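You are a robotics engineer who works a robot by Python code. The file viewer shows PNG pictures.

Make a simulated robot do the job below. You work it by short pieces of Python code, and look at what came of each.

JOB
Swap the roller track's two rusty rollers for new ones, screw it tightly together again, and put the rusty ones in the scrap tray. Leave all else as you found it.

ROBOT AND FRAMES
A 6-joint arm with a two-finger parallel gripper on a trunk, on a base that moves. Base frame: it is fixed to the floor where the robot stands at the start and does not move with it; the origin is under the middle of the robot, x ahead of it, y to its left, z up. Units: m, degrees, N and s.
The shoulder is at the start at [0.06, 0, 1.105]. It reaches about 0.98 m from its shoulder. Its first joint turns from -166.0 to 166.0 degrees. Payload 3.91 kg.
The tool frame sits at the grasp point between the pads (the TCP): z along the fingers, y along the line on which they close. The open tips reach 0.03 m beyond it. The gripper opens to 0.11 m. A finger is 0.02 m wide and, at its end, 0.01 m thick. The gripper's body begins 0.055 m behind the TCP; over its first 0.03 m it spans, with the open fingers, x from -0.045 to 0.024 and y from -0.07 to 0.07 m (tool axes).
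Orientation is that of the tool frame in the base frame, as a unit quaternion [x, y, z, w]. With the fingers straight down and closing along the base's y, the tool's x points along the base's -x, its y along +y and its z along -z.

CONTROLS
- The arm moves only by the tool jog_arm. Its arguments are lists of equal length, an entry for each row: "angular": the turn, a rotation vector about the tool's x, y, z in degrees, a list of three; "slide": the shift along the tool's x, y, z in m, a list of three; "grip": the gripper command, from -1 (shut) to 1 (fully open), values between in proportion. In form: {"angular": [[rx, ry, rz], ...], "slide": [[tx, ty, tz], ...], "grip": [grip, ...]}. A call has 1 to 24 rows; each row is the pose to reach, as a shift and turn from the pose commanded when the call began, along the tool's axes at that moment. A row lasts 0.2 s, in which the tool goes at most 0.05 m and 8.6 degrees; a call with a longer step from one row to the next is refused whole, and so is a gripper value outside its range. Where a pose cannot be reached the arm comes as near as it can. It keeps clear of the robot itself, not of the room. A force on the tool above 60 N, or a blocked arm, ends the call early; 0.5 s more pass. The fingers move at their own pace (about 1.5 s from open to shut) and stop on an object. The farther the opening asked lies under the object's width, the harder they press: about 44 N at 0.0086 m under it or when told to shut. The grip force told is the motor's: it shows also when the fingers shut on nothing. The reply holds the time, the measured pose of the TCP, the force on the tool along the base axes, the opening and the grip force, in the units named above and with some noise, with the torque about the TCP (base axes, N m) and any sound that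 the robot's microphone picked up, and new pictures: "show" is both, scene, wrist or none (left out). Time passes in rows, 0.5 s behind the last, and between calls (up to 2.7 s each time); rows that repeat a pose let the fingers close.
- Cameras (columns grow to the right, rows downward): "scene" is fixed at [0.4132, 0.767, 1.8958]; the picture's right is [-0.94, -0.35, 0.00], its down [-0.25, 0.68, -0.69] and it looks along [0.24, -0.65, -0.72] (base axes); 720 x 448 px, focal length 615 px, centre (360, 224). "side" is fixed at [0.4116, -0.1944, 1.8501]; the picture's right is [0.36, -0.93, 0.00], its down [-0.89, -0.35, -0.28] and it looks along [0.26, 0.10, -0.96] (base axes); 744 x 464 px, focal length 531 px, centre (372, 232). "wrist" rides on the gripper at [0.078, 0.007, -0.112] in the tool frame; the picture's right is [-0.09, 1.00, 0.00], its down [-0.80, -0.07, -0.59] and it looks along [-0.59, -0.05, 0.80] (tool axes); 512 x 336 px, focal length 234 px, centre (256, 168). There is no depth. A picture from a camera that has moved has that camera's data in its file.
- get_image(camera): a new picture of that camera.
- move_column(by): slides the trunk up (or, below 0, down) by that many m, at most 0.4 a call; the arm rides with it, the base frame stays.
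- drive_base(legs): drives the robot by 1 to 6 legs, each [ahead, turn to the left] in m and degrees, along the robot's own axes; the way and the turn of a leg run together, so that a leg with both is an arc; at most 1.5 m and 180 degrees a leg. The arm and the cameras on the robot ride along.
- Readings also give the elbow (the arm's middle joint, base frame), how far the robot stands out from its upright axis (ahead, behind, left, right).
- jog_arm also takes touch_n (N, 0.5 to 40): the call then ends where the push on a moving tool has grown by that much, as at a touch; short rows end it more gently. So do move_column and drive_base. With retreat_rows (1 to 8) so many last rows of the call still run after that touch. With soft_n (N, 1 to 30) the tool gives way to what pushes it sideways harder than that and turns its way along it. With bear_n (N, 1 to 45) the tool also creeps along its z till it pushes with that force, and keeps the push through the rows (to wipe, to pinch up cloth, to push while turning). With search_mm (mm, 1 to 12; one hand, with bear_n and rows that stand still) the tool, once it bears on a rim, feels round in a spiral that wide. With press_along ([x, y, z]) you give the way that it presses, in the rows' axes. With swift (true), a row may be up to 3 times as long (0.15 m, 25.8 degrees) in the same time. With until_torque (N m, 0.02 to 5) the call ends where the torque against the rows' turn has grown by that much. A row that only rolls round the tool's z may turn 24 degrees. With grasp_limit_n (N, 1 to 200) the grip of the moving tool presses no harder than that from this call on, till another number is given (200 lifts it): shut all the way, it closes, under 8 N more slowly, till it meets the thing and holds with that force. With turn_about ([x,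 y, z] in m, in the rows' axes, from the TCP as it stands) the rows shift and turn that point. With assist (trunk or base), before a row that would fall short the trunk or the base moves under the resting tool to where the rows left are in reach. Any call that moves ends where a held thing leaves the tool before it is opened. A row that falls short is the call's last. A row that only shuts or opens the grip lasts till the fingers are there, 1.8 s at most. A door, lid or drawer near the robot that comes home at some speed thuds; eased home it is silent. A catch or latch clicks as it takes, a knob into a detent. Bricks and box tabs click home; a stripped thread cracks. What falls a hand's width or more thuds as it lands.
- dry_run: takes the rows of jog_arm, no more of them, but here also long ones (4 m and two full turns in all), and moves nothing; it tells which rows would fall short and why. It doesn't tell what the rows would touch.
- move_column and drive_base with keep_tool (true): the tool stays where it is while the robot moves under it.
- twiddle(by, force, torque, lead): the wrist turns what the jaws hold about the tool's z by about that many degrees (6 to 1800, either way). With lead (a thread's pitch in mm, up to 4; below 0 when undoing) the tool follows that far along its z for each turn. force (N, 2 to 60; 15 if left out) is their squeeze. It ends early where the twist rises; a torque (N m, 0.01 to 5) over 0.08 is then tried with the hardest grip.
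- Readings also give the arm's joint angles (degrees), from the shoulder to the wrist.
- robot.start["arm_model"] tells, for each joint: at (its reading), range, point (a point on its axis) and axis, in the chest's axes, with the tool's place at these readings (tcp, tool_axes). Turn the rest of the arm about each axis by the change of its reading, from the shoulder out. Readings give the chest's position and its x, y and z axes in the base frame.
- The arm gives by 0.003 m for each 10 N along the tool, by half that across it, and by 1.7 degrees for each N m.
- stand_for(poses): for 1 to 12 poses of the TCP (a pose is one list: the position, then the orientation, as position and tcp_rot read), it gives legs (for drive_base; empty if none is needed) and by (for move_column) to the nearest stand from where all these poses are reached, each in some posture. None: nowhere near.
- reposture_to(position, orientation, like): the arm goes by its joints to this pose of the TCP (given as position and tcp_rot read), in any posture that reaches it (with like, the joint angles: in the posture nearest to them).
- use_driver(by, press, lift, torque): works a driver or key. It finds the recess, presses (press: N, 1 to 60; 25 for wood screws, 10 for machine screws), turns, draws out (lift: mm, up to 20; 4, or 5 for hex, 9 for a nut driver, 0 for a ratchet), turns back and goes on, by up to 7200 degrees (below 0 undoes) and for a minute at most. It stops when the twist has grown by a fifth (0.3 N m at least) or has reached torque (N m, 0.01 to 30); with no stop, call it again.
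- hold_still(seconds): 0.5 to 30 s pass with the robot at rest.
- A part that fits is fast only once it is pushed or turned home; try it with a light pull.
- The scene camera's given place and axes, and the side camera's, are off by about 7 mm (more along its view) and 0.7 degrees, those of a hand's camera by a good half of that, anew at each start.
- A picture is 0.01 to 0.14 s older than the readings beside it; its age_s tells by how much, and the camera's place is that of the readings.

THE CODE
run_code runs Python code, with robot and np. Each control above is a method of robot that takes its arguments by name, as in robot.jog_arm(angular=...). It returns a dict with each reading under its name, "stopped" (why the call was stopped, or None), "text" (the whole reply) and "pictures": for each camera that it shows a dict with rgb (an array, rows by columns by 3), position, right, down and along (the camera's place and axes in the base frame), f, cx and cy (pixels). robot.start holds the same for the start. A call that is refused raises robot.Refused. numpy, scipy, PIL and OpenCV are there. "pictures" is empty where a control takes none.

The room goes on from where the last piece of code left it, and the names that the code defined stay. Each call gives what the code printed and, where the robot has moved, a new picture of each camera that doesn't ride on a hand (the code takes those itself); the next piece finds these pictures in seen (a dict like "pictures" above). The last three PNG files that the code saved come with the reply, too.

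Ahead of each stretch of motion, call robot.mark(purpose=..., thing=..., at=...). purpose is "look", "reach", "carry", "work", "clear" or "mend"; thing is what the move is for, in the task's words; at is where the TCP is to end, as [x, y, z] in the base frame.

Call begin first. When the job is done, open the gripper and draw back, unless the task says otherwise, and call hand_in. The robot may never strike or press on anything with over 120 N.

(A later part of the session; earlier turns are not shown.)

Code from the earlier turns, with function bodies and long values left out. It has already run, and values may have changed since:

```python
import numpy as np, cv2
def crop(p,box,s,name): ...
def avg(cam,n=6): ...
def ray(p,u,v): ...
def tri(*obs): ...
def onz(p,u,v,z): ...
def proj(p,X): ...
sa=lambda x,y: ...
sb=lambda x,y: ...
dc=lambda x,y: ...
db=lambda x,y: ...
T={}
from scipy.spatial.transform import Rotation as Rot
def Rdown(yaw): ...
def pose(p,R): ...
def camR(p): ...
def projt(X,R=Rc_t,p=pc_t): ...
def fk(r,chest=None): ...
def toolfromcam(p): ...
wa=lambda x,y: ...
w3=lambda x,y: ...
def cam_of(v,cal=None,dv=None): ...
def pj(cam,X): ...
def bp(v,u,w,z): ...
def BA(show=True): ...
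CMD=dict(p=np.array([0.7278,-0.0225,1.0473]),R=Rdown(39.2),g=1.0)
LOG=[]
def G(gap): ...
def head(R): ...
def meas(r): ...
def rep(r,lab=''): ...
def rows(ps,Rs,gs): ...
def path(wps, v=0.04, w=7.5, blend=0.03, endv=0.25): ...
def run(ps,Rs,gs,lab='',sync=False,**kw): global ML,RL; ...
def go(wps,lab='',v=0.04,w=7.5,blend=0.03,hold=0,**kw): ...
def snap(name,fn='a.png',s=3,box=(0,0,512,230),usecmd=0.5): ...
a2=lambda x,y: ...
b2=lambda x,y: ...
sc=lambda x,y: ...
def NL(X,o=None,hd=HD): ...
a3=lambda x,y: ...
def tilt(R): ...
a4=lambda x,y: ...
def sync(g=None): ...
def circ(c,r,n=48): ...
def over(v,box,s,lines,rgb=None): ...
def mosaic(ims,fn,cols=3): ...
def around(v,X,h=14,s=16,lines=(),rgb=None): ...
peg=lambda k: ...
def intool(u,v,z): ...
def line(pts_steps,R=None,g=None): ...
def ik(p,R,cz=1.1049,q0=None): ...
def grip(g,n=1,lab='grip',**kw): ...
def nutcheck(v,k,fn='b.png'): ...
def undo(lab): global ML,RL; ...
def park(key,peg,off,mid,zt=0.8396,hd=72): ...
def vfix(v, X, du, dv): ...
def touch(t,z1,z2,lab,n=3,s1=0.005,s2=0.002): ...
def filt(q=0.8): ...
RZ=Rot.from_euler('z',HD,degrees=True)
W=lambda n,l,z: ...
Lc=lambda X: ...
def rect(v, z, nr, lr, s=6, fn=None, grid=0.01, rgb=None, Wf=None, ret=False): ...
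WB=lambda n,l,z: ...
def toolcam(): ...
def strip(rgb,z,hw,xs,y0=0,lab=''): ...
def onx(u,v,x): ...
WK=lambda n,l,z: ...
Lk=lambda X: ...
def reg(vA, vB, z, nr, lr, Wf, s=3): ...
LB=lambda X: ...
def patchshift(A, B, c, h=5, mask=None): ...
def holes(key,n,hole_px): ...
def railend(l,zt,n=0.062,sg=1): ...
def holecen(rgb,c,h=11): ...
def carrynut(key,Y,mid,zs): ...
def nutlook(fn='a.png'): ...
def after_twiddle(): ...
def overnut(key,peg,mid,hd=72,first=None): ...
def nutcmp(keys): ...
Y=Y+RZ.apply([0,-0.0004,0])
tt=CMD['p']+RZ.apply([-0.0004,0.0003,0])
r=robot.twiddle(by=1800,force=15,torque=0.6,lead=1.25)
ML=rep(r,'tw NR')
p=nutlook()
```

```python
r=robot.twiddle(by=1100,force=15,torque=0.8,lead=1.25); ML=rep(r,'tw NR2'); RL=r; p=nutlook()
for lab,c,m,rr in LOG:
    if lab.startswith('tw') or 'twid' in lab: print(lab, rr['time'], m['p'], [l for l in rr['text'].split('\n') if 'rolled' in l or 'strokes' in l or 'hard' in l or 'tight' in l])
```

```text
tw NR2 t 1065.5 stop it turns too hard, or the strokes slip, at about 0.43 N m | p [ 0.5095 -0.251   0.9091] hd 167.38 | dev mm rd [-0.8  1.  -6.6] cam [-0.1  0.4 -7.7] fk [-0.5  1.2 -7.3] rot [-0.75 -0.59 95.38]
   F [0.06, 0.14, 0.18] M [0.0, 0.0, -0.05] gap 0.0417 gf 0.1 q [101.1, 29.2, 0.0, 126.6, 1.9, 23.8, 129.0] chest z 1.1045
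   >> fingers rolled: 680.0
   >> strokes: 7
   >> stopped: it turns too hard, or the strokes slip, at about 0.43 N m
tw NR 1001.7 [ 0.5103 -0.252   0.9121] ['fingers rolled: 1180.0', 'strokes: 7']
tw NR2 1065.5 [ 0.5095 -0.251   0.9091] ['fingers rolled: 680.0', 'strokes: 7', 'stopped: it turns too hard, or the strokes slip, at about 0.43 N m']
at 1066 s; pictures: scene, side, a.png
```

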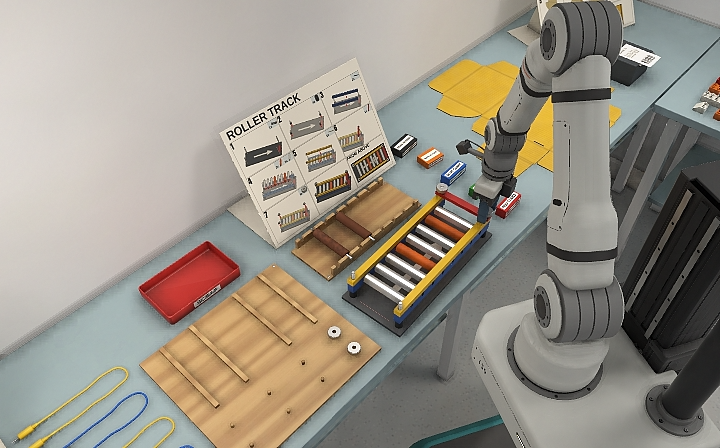

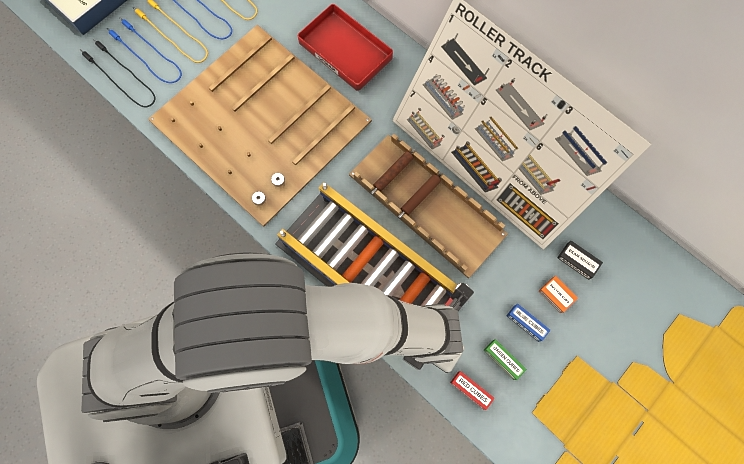

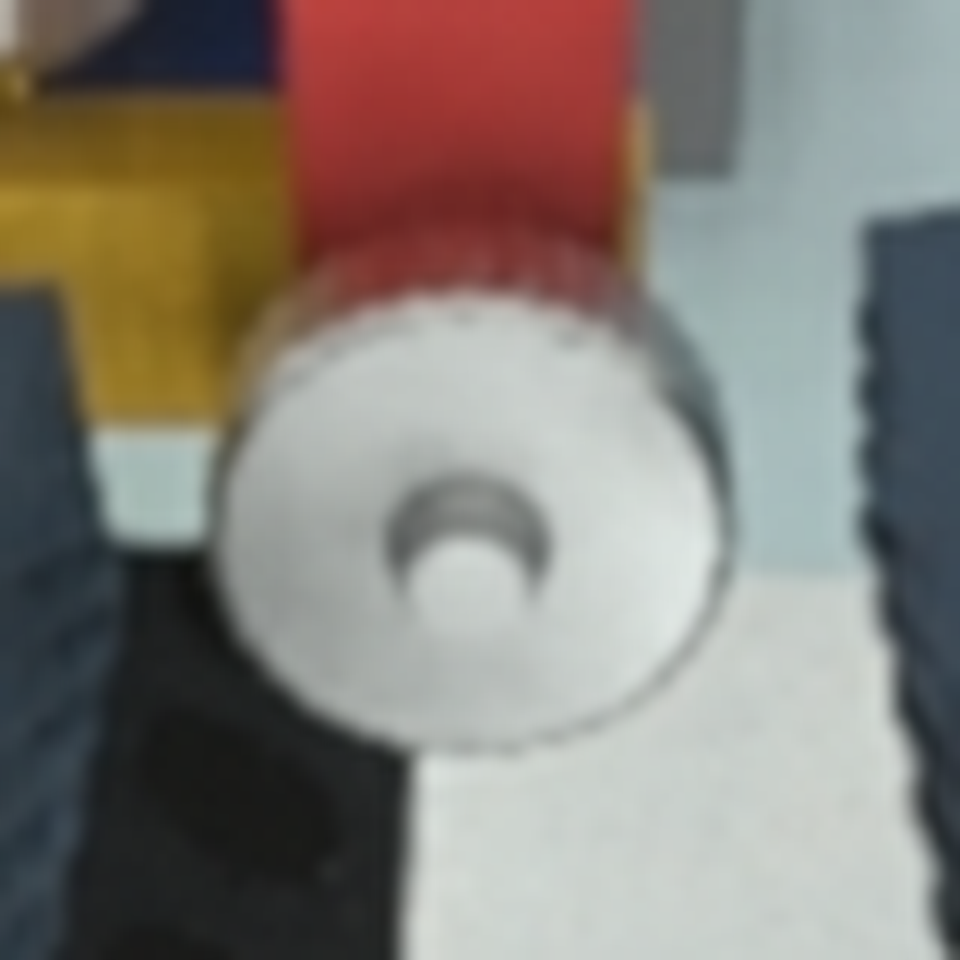

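```python
for lab,c,m,rr in LOG:
    ls=[l for l in rr['text'].split('\n') if 'rolled' in l or 'strokes' in l or 'hard' in l or 'tight' in l or 'twist' in l or 'sound' in l or 'click' in l]
    if ls: print(lab, rr['time'], m['p'], 'hd %.1f'%head(m['R']), rr['joint angles'][-1], rr['moment'], ls)
print(r['text'])
```

```text
undo FL 82.2 [0.7285 0.0241 0.9043] hd 142.0 -154.2 [-0.01, 0.03, -0.01] ['fingers rolled: -1060.0', 'strokes: 7']
undo FL 124.9 [0.7293 0.0241 0.9114] hd 142.7 -154.7 [-0.02, -0.01, 0.0] ['fingers rolled: -540.0', 'strokes: 4']
undo NL 207.4 [0.6111 0.0629 0.9049] hd 142.3 -153.7 [-0.01, -0.01, -0.02] ['fingers rolled: -1060.0', 'strokes: 7']
undo NL 250.8 [0.6107 0.0638 0.911 ] hd 142.7 -153.9 [0.0, -0.01, -0.02] ['fingers rolled: -540.0', 'strokes: 4']
undo NR 336.1 [ 0.5098 -0.2517  0.9134] hd 87.6 -149.0 [0.04, -0.01, 0.01] ['fingers rolled: -1050.0', 'strokes: 7']
undo NR 392.7 [ 0.5098 -0.2521  0.9201] hd 87.7 -148.4 [0.01, -0.02, -0.01] ['fingers rolled: -720.0', 'strokes: 5']
undo FR 479.6 [ 0.6272 -0.2902  0.9131] hd 93.4 -146.8 [0.01, 0.03, 0.02] ['fingers rolled: -1050.0', 'strokes: 7']
undo FR 558.8 [ 0.6276 -0.2904  0.9167] hd -18.3 -35.1 [0.02, 0.07, -0.02] ['fingers rolled: -788.0', 'strokes: 7']
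undo FR 625.7 [ 0.6274 -0.2905  0.9243] hd 60.5 -114.5 [0.04, 0.03, -0.02] ['fingers rolled: -618.0', 'strokes: 8']
screw FR 846.9 [ 0.6283 -0.2908  0.9119] hd 160.9 146.7 [-0.01, 0.01, -0.02] ['fingers rolled: 1170.0', 'strokes: 7']
screw FR 924.0 [ 0.6281 -0.2902  0.9096] hd -88.6 35.6 [0.05, 0.04, 0.01] ['fingers rolled: 577.0', 'strokes: 7', 'stopped: it turns too hard, or the strokes slip, at about 0.58 N m']
tw NR 1001.7 [ 0.5103 -0.252   0.9121] hd 150.9 145.7 [-0.01, -0.01, 0.0] ['fingers rolled: 1180.0', 'strokes: 7']
tw NR2 1065.5 [ 0.5095 -0.251   0.9091] hd 167.4 129.0 [0.0, 0.0, -0.05] ['fingers rolled: 680.0', 'strokes: 7', 'stopped: it turns too hard, or the strokes slip, at about 0.43 N m']
time: 1065.5
position: [0.5092, -0.2509, 0.9096]
tcp_rot: [0.994, -0.11, 0.008, 0.0]
ft_force: [0.2, -0.5, -0.2]
mean force: [0.06, 0.14, 0.18]
moment: [0.0, 0.0, -0.05]
finger_gap: 0.0417
gripper_force: 0.1
joint angles: [101.1, 29.2, 0.0, 126.6, 1.9, 23.8, 129.0]
elbow: [0.4187, -0.0878, 1.4323]
trunk travel left (down, up): [-0.53, 0.08]
robot x, y, heading: [0.2659, 0.073, 39.3]
stands out: [0.26, 0.26, 0.263, 0.499]
chest position: [0.2642, 0.0766, 1.1045]
chest axes: [[0.7742, 0.6329, 0.0001], [-0.6329, 0.7742, 0.0], [0.0, -0.0001, 1.0]]
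fingers rolled: 680.0
strokes: 7
stopped: it turns too hard, or the strokes slip, at about 0.43 N m
at 1066 s; pictures: none, as the robot has not moved
```

```python
after_twiddle()
robot.mark(purpose='work',thing='thumb nut',at=CMD['p'].tolist())
grip(-1,1,'hard grip',grasp_limit_n=200)
p1=avg('wrist',2)
R0=CMD['R']; n=14
r=run([CMD['p']]*n,[R0*Rot.from_rotvec([0,0,np.radians(2*(i+1))]) for i in range(n)],[-1]*n,'snug NR',until_torque=0.58)
print(r['text'])
p2=nutlook()
```

```text
hard grip t 1066.7 stop None | p [ 0.5095 -0.2509  0.909 ] hd 167.38 | dev mm rd [-0.3  0.2  0.3] cam [ 0.5 -0.5 -0.7] fk [ 0.1  0.2 -0.3] rot [ 0.05 -0.   -0.  ]
   F [0.07, 0.11, 0.23] M [-0.02, 0.0, -0.02] gap 0.0268 gf 43.9 q [101.1, 29.2, 0.0, 126.6, 1.9, 23.8, 129.0] chest z 1.1045
   >> joints allow a turn about the tool's z of: [40.0, -300.0]
snug NR t 1071.2 stop stopped in row 14: the torque grew by the amount asked; the commanded pose is now the measured one | p [ 0.5096 -0.2515  0.9092] hd 141.18 | dev mm rd [-0.3 -0.8 -0. ] cam [ 1.  -0.9  0.2] fk [0.1 0.1 0.1] rot [-0.2   0.08  1.8 ]
   F [0.4, 0.3, 0.0] M [0.04, 0.02, -0.09] gap 0.0262 gf 44.3 q [101.0, 29.1, 0.0, 126.7, 1.4, 23.6, 155.8] chest z 1.1045
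   >> joints allow a turn about the tool's z of: [10.0, -330.0]
   >> stopped in row 14: the torque grew by the amount asked; the commanded pose is now the measured one
   (synced)
time: 1071.2
position: [0.5092, -0.2518, 0.9091]
tcp_rot: [0.943, -0.332, 0.007, 0.0]
ft_force: [0.4, 0.3, 0.0]
moment: [0.04, 0.02, -0.09]
finger_gap: 0.0262
gripper_force: 44.3
joint angles: [101.0, 29.1, 0.0, 126.7, 1.4, 23.6, 155.8]
elbow: [0.4187, -0.0878, 1.4323]
joints allow a turn about the tool's z of: [10.0, -330.0]
trunk travel left (down, up): [-0.53, 0.08]
robot x, y, heading: [0.2659, 0.073, 39.3]
stands out: [0.26, 0.26, 0.263, 0.508]
chest position: [0.2642, 0.0767, 1.1045]
chest axes: [[0.7742, 0.6329, 0.0], [-0.6329, 0.7742, 0.0], [-0.0001, 0.0, 1.0]]
stopped in row 14: the torque grew by the amount asked; the commanded pose is now the measured one
at 1071 s; pictures: scene, side, a.png
```

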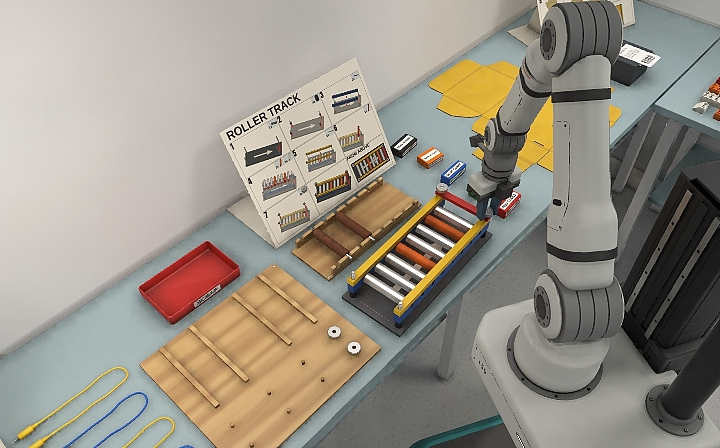

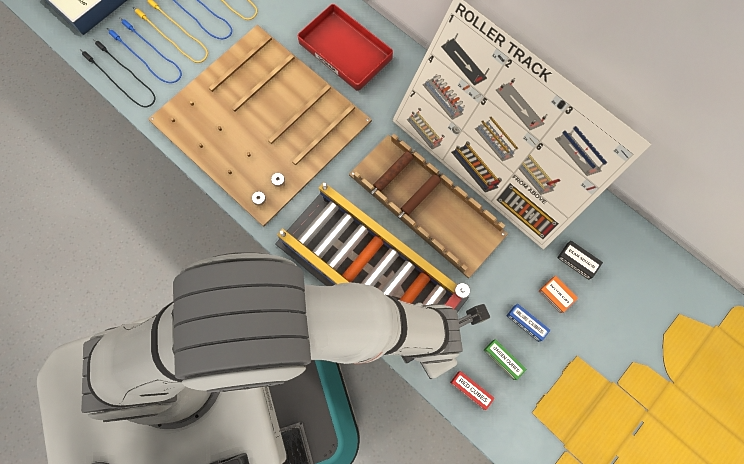

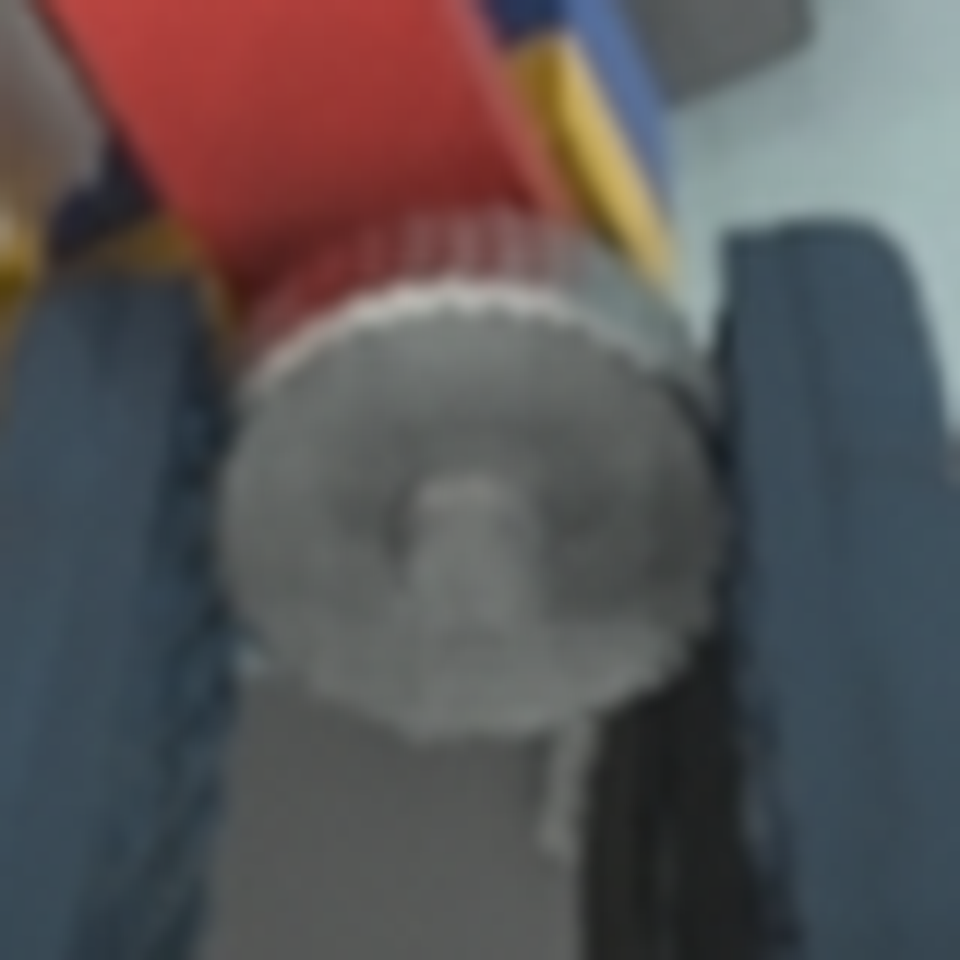

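```python
from PIL import Image
p2=avg('wrist',8)
def cr(p,box,s):
    a=np.clip(p['rgb'],0,255).astype(np.uint8); return Image.fromarray(a).crop(box).resize(((box[2]-box[0])*s,(box[3]-box[1])*s),Image.BICUBIC)
box=(228,116,282,142)
im=Image.new('RGB',(54*18,26*18*2)); im.paste(cr(p1,box,18),(0,0)); im.paste(cr(p2,box,18),(0,26*18)); im.save('a.png')
```

```text
at 1071 s; pictures: a.png
```

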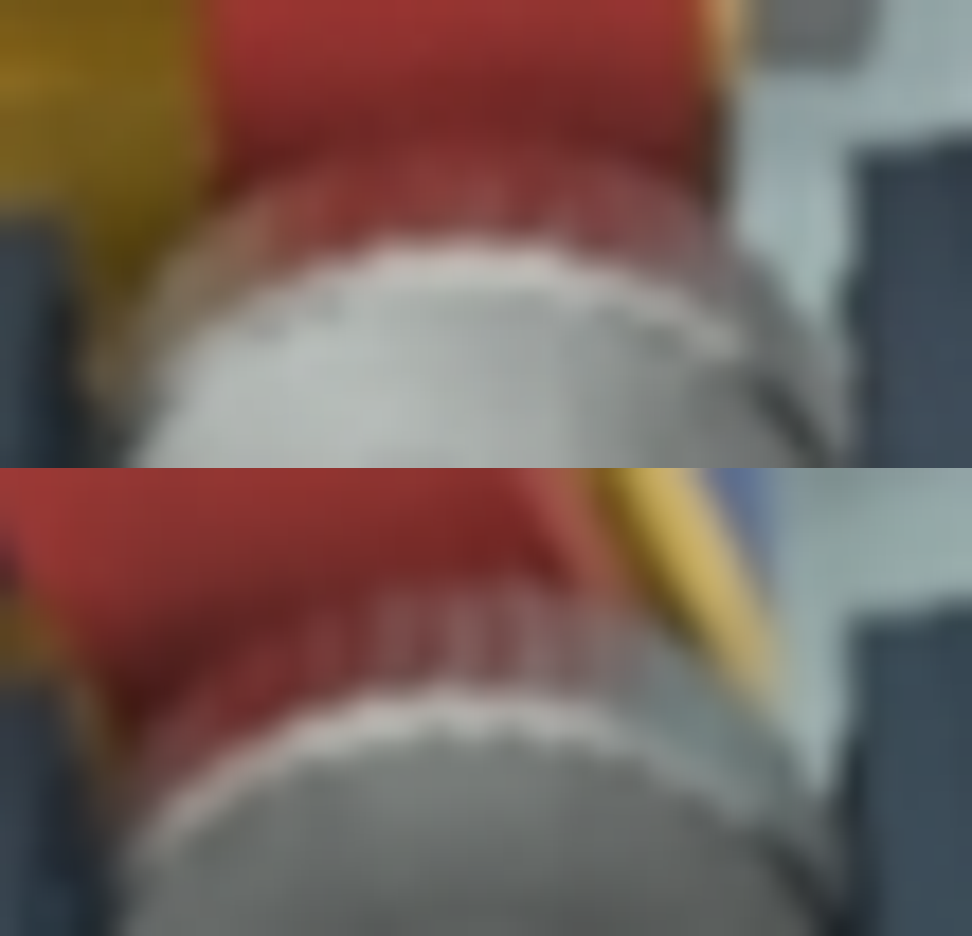

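```python
sync(-1); CMD['var']=0.6**2
robot.mark(purpose='clear',thing='thumb nut',at=(CMD['p']+[0,0,0.035]).tolist())
grip(G(0.040),1,'let go')
h0=head(CMD['R']); print(h0, Lc(T['p1']), Lc(T['p2']))
Y=overnut('NL','p1',[(W(-0.055,-0.10,0.958),Rdown(h0+25),None),(W(-0.035,0.235,0.945),Rdown(247),None)],hd=252,first=Rdown(h0+3))
```

```text
let go t 1071.8 stop None | p [ 0.5094 -0.2513  0.9089] hd 141.14 | dev mm rd [-0.5 -0.4 -0.3] cam [ 0.8 -0.5 -0.1] fk [-0.5  1.5 -0.3] rot [ 0.03  0.01 -0.04]
   F [0.24, 0.05, 0.6] M [-0.01, 0.02, 0.0] gap 0.0401 gf 0.1 q [101.0, 29.1, 0.0, 126.8, 1.4, 23.6, 155.8] chest z 1.1045
   >> joints allow a turn about the tool's z of: [10.0, -330.0]
141.1826422914819 [-0.0288  0.2735  0.8137] [0.0262 0.2694 0.8137]
over nut NL t 1076.1 stop None | p [0.6761 0.1565 0.8622] hd -107.90 | dev mm rd [-1.2  1.6  0. ] cam [ 1.   1.  -0.1] fk [0.4 1.1 0.6] rot [-0.08  0.15  0.1 ]
   F [-0.9, -0.2, 0.2] M [-0.01, -0.01, 0.0] gap 0.0401 gf 0.1 q [32.7, 33.0, 0.0, 134.2, -0.1, 12.9, 114.5] chest z 1.1045
   >> joints allow a turn about the tool's z of: [60.0, -290.0]
nut at [0.6754 0.1549 0.8217] off peg mm [-0.88 -0.33  0.  ] [ 9.7927 11.0531]
at 1076 s; pictures: scene, side, a.png
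```

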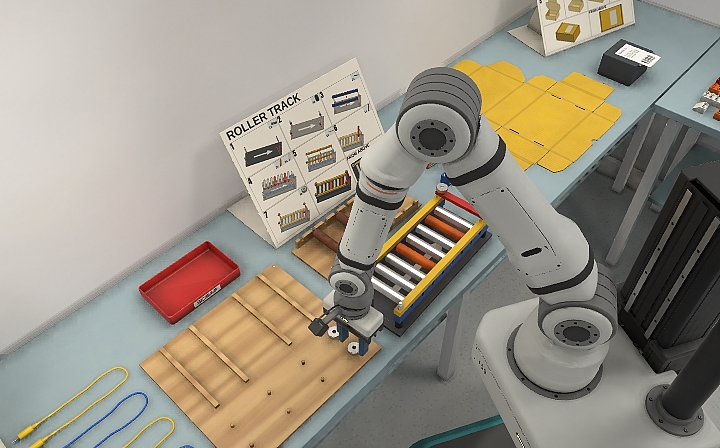

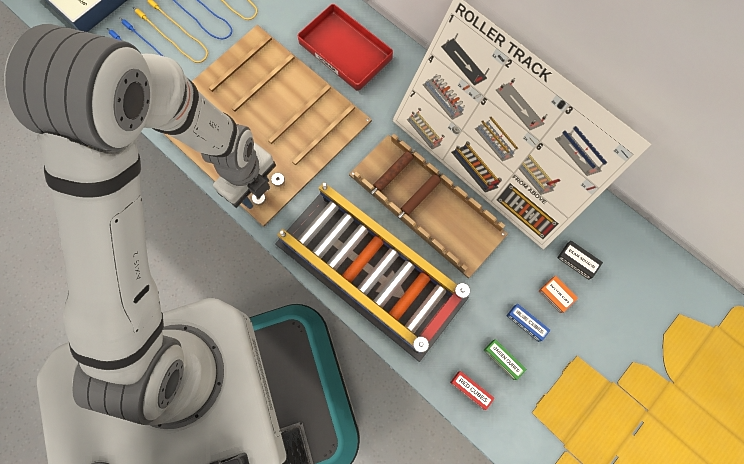

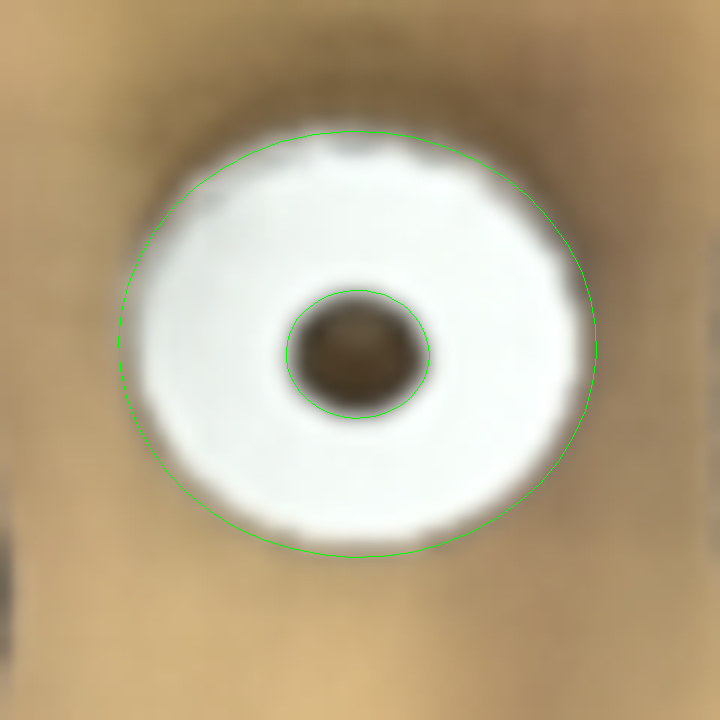

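```python
Y=Y+RZ.apply([0,0.0004,0])
o,X=carrynut('NL',Y,[(W(-0.036,0.250,0.940),None,None)],0.8875)
print(Lc(CMD['p']),Lc(X))
```

```text
at nut t 1077.4 stop None | p [0.6755 0.1548 0.8395] hd -107.95 | dev mm rd [-1.1 -0.7 -0.9] cam [ 1.1 -0.5 -0.6] fk [ 0.7 -0.1  0.2] rot [-0.04  0.01 -0.  ]
   F [0.0, 0.0, -0.1] M [0.04, 0.0, -0.01] gap 0.0401 gf 0.1 q [32.9, 36.6, 0.0, 133.8, 0.1, 9.7, 114.2] chest z 1.1045
   >> joints allow a turn about the tool's z of: [60.0, -290.0]
grip nut t 1078.7 stop None | p [0.675  0.1548 0.839 ] hd -107.98 | dev mm rd [-1.3 -0.3 -1. ] cam [ 0.9 -0.  -0.7] fk [-0.3 -0.  -0.3] rot [-0.08  0.09 -0.03]
   F [-0.12, 0.13, 0.25] M [0.02, 0.03, -0.01] gap 0.0264 gf 16.5 q [32.9, 36.7, 0.0, 133.9, 0.0, 9.6, 114.4] chest z 1.1045
   >> joints allow a turn about the tool's z of: [60.0, -290.0]
over stud NL t 1080.6 stop None | p [0.6109 0.0621 0.9478] hd -107.93 | dev mm rd [-0.7 -1.6 -0.1] cam [-0.4  0.  -0.1] fk [-0.8 -0.2  0.1] rot [-0.06  0.13  0.02]
   F [0.3, -0.1, -0.9] M [-0.01, 0.03, -0.04] gap 0.0264 gf 16.5 q [49.0, 14.2, 0.0, 144.4, -0.2, 21.6, 98.3] chest z 1.1045
   >> joints allow a turn about the tool's z of: [70.0, -270.0]
nut in tool [-0.0003 -0.0003  0.0173] [254.0428 149.5677] [10.5926 12.9297]
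[-0.0623  0.165   0.9478] [-0.062   0.1657  0.8875]
at 1081 s; pictures: scene, side, a.png, b.png
```

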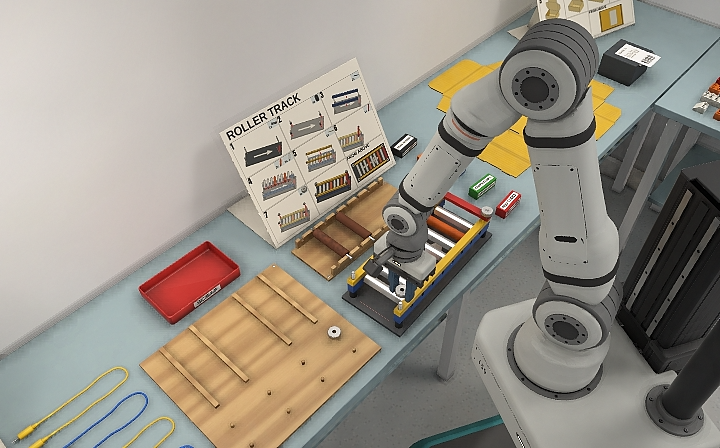

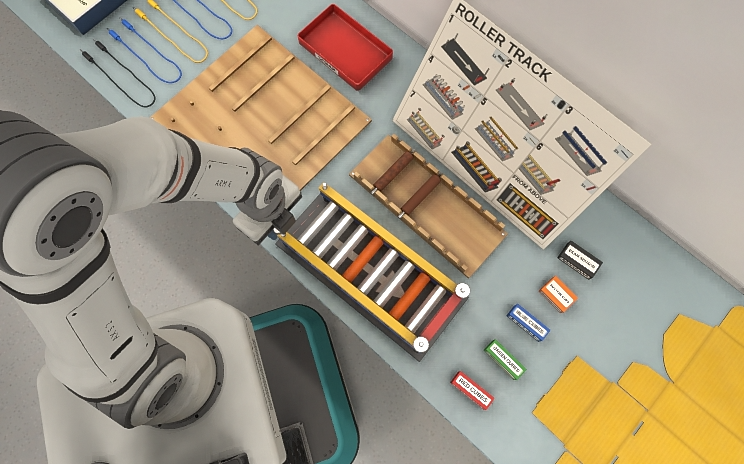

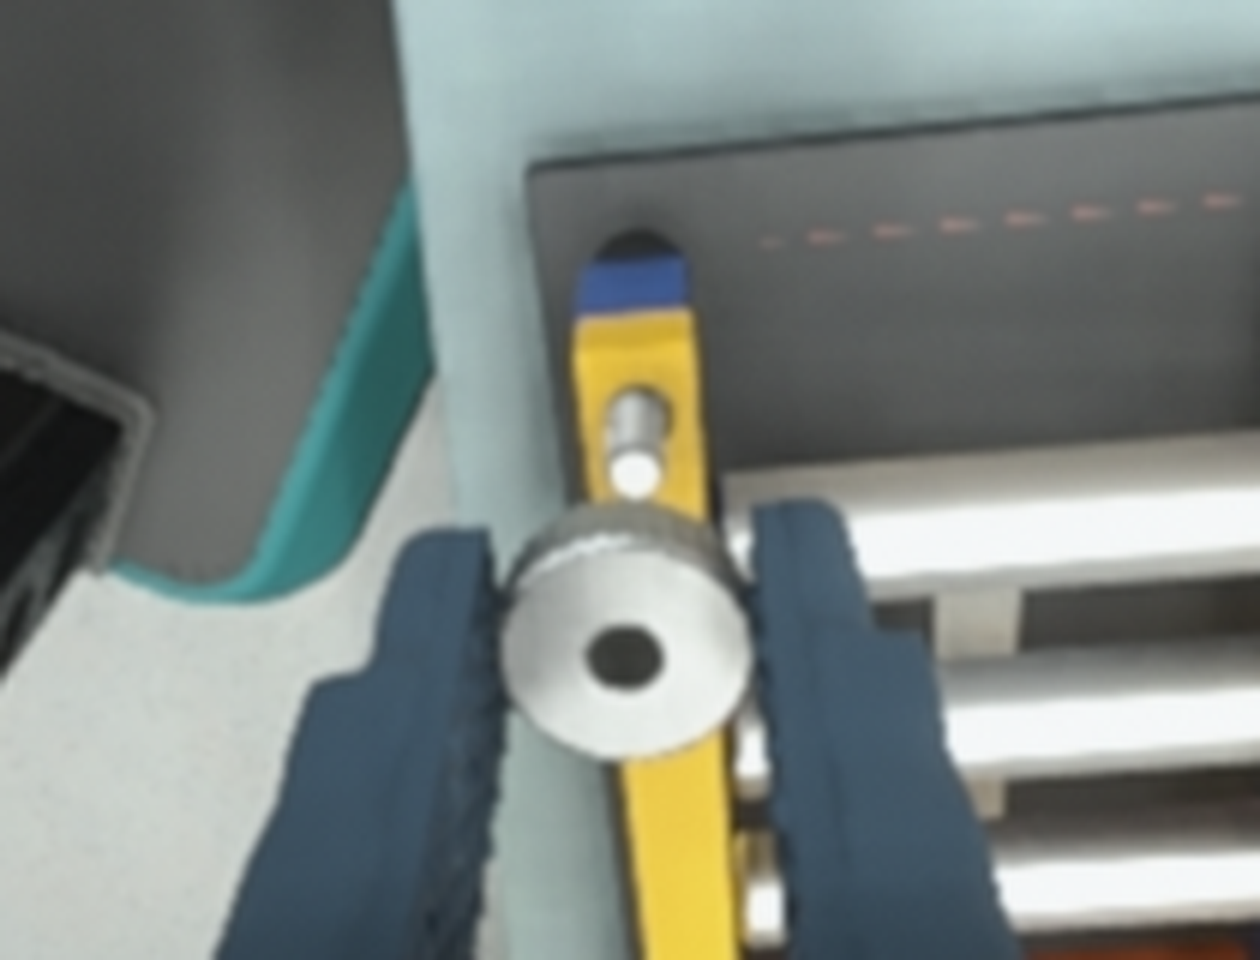

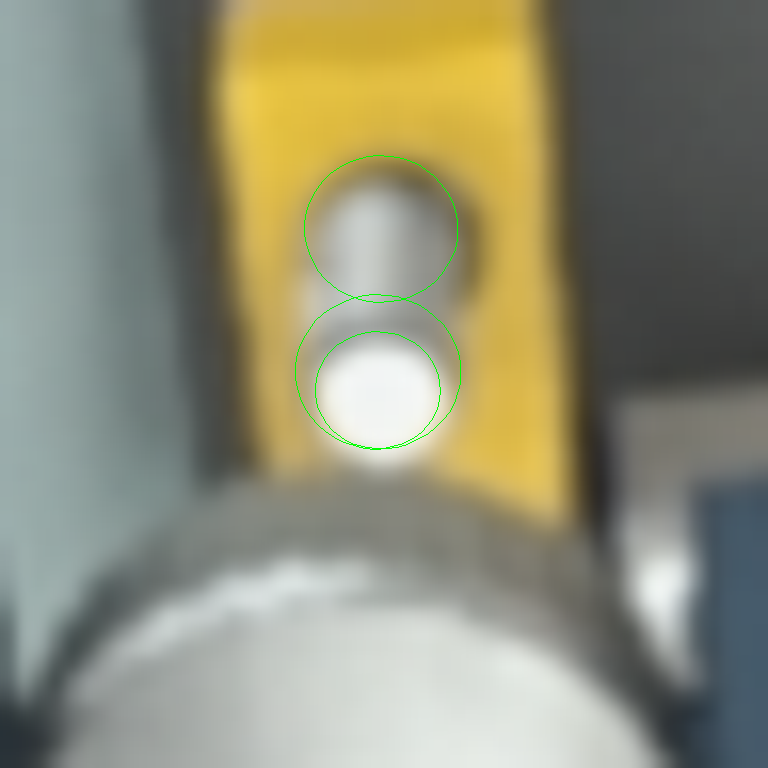

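```python
tt=W(-0.0617,0.1657,0.92)
run(*line([([tt[0],tt[1],0.928],0.005),([tt[0],tt[1],0.900],0.002)]),'nut on NL',touch_n=5,grasp_limit_n=200); CMD['p'][:2]=tt[:2]
print(Lc(ML['p']))
p=nutlook(); print(holecen(p['rgb'],[254.3,149]))
```

```text
nut on NL t 1084.5 stop stopped in row 17: the force on the tool changed by as much as was asked; the commanded pose now lies on the row's line, as far along as the tool got | p [0.6116 0.0628 0.9069] hd -107.92 | dev mm rd [-0.5 -0.2  7.8] cam [ 0.4 -0.4  6.3] fk [-0.4  0.4  6.1] rot [-0.06  0.13  0.03]
   F [-0.6, -0.3, 0.2] M [0.02, -0.02, 0.03] gap 0.0262 gf 41.6 q [48.9, 21.8, 0.0, 144.9, -0.2, 13.5, 98.4] chest z 1.1045
   >> joints allow a turn about the tool's z of: [70.0, -270.0]
   >> stopped in row 17: the force on the tool changed by as much as was asked; the commanded pose now lies on the row's line, as far along as the tool got
   (synced)
[-0.062   0.1656  0.9069]
(array([253.9374, 149.4047]), array([10.7885, 13.14  ]))
at 1085 s; pictures: scene, side, a.png
```

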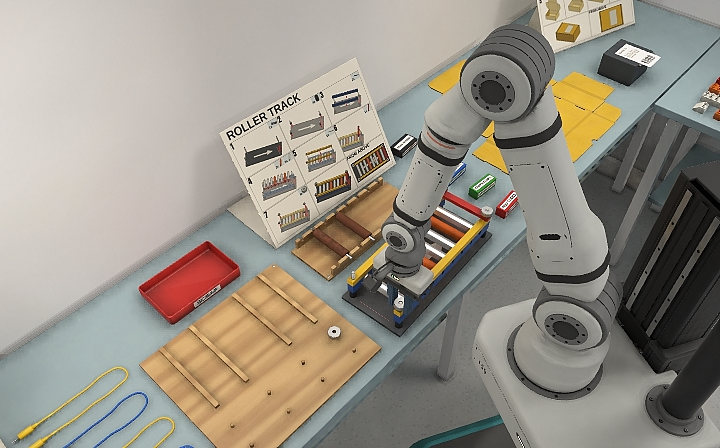

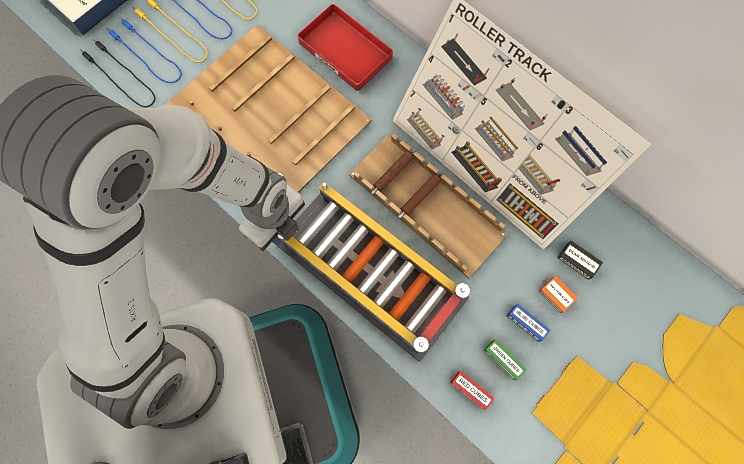

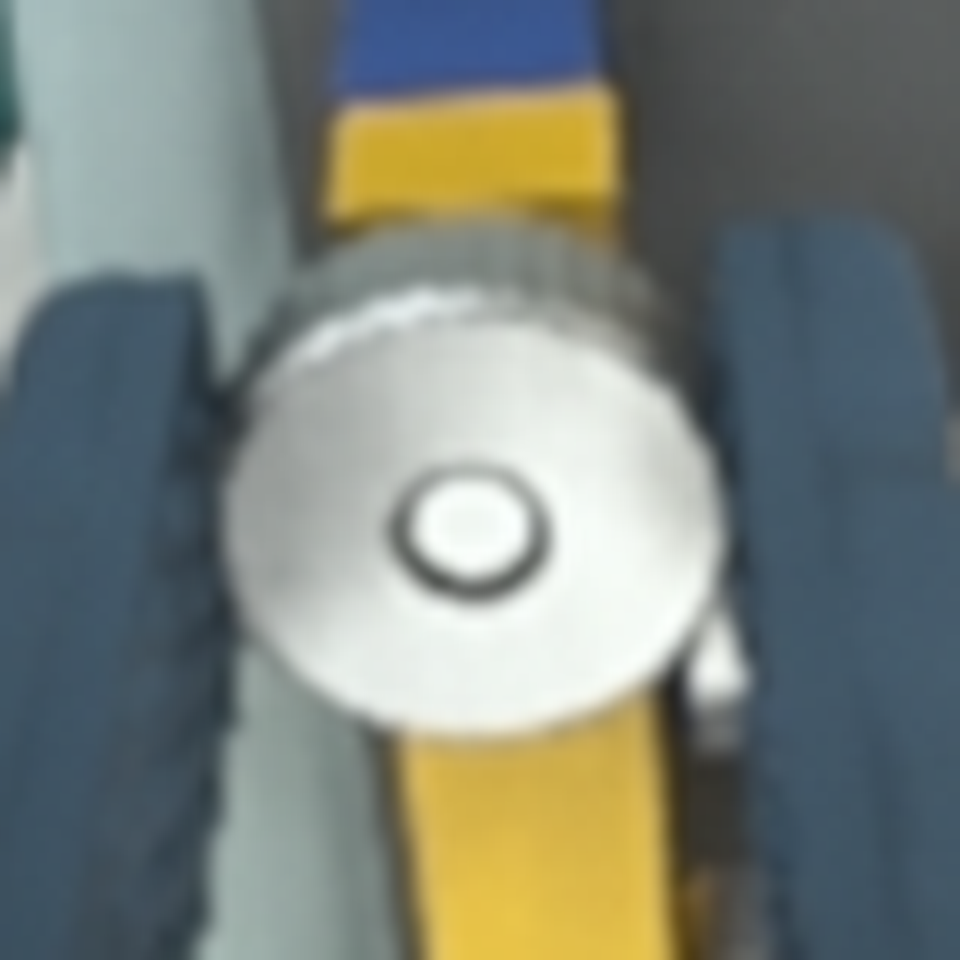

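```python
robot.mark(purpose='work',thing='thumb nut',at=[0.6113,0.063,0.901])
r=robot.twiddle(by=1800,force=15,torque=0.6,lead=1.25); ML=rep(r,'tw NL'); RL=r; p=nutlook(); print(Lc(ML['p']),tilt(ML['R']))
```

```text
tw NL t 1142.6 stop None | p [0.6108 0.0625 0.9018] hd -158.56 | dev mm rd [-1.1 -0.9 -5.4] cam [-1.2  0.5 -4.8] fk [-1.1 -0.  -4.8] rot [  0.02  -0.47 -50.61]
   F [0.18, 0.18, -0.05] M [0.02, -0.02, 0.04] gap 0.0416 gf 0.1 q [49.0, 22.4, 0.0, 145.3, -0.3, 12.0, 149.1] chest z 1.1045
   >> fingers rolled: 950.0
   >> strokes: 6
[-0.0627  0.1651  0.9018] [ 0.34 -0.15]
at 1143 s; pictures: scene, side, a.png
```

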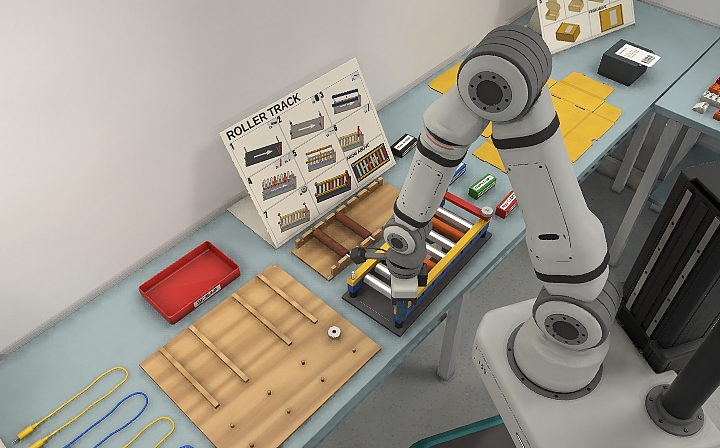

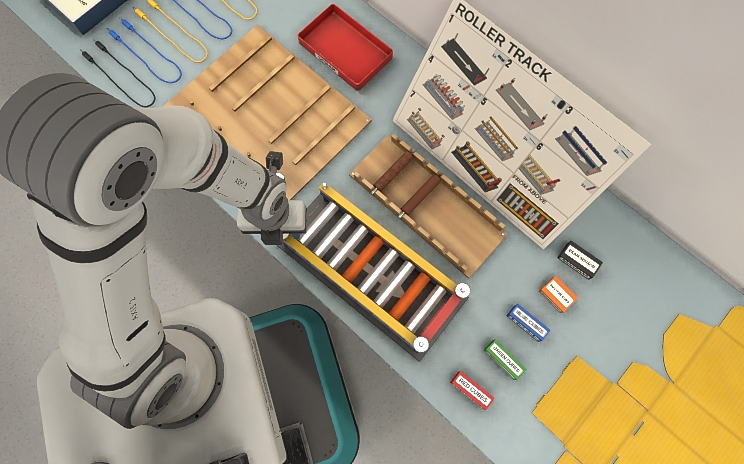

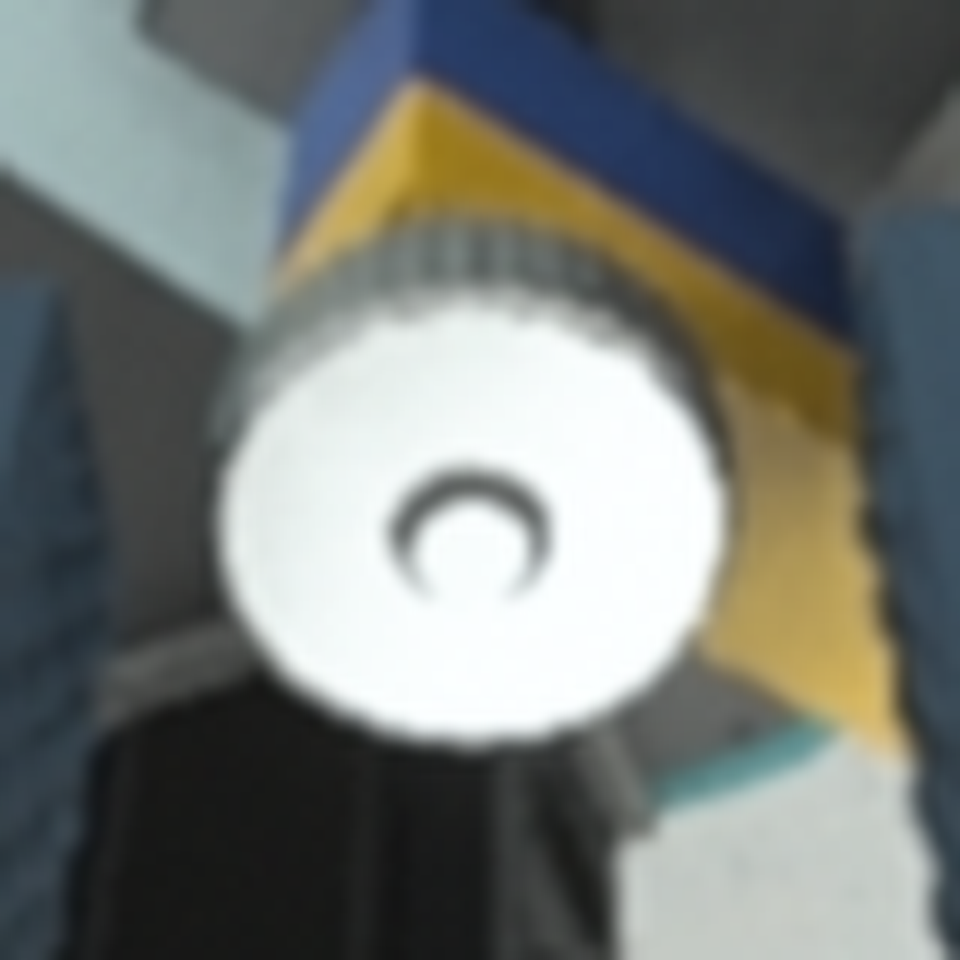

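```python
r=robot.twiddle(by=1200,force=15,torque=0.6,lead=0.4); ML=rep(r,'tw NL2'); RL=r; p=nutlook(); print(Lc(ML['p']),tilt(ML['R']))
```

```text
tw NL2 t 1197.8 stop it turns too hard, or the strokes slip, at about 0.37 N m | p [0.6123 0.0626 0.9   ] hd -158.69 | dev mm rd [-0.4 -0.2 -6.9] cam [ 2.  -0.8 -8. ] fk [ 0.5  0.3 -6.3] rot [ -0.11   0.21 -50.74]
   F [-0.27, -0.01, -0.72] M [-0.02, 0.01, -0.02] gap 0.0422 gf 0.0 q [48.9, 22.9, 0.0, 144.7, -0.2, 12.7, 149.2] chest z 1.1045
   >> fingers rolled: 500.0
   >> strokes: 6
   >> stopped: it turns too hard, or the strokes slip, at about 0.37 N m
[-0.0613  0.1657  0.9   ] [-0.31  0.02]
at 1198 s; pictures: scene, side, a.png
```

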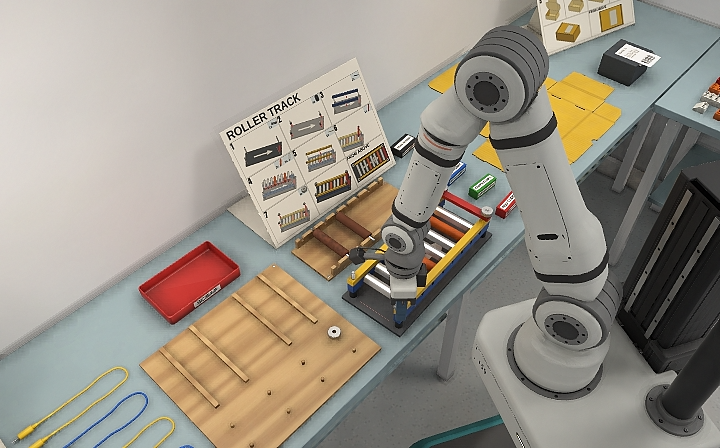

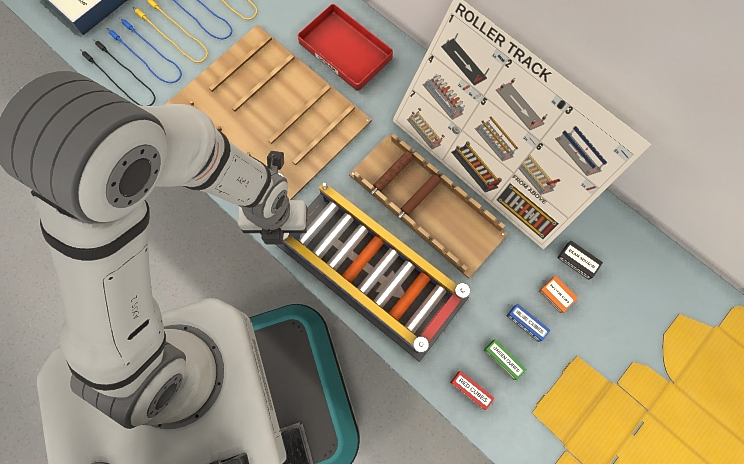

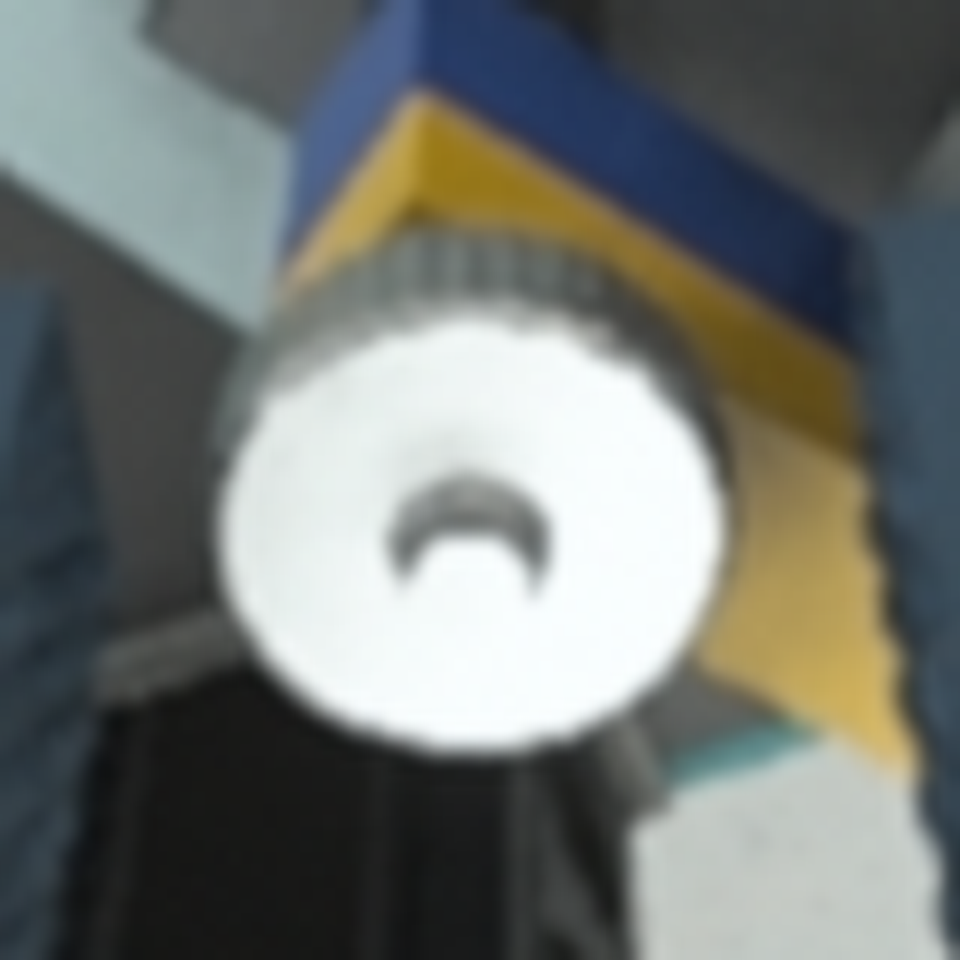

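```python
def snug(lab,back=50,tq=0.58,step=2.5,dz=0.0):
    robot.mark(purpose='work',thing='thumb nut',at=CMD['p'].tolist())
    R0=CMD['R']; p=CMD['p']+[0,0,dz]; g=CMD['g']
    if back>0:
        n=int(np.ceil(back/20)); Rs=[R0*Rot.from_rotvec([0,0,-np.radians(back*(i+1)/n)]) for i in range(n)]
        run([p]*(n+1),Rs+[Rs[-1]],[g]*n+[-1],'hard grip',grasp_limit_n=200)
    else: grip(-1,1,'hard grip',grasp_limit_n=200)
    R1=CMD['R']; q7=RL['joint angles'][-1]; n=min(24,int((162-q7)/step)); h1=head(ML['R'])
    r=run([p]*n,[R1*Rot.from_rotvec([0,0,np.radians(step*(i+1))]) for i in range(n)],[-1]*n,lab,until_torque=tq)
    print('turned',(h1-head(ML['R']))%360)
    return r
after_twiddle(); CMD['p']=np.array([0.6118,0.0627,0.9003])
r=snug('snug NL',back=48); p=nutlook()
```

```text
hard grip t 1199.5 stop None | p [0.6117 0.0631 0.9005] hd -110.59 | dev mm rd [-0.8  0.1 -0.2] cam [0.9 0.9 0.7] fk [0.1 0.5 0.5] rot [-0.36 -0.12  0.1 ]
   F [0.1, 1.4, 0.1] M [0.0, 0.04, 0.02] gap 0.0268 gf 44.0 q [48.7, 22.8, 0.0, 144.9, -1.5, 12.4, 102.6] chest z 1.1045
   >> joints allow a turn about the tool's z of: [70.0, -270.0]
snug NL t 1205.6 stop None | p [0.6121 0.0626 0.9003] hd -167.34 | dev mm rd [ 0.  -0.1 -0.3] cam [ 0.5 -0.3  0.3] fk [0.7 0.1 0.1] rot [ 0.05 -0.18  0.85]
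   F [-0.5, -0.6, 0.6] M [0.03, 0.02, 0.42] gap 0.0263 gf 43.8 q [49.0, 22.9, 0.0, 144.8, 0.2, 12.4, 157.5] chest z 1.1045
   >> joints allow a turn about the tool's z of: [10.0, -330.0]
turned 56.75334108989472
at 1206 s; pictures: scene, side, a.png
```

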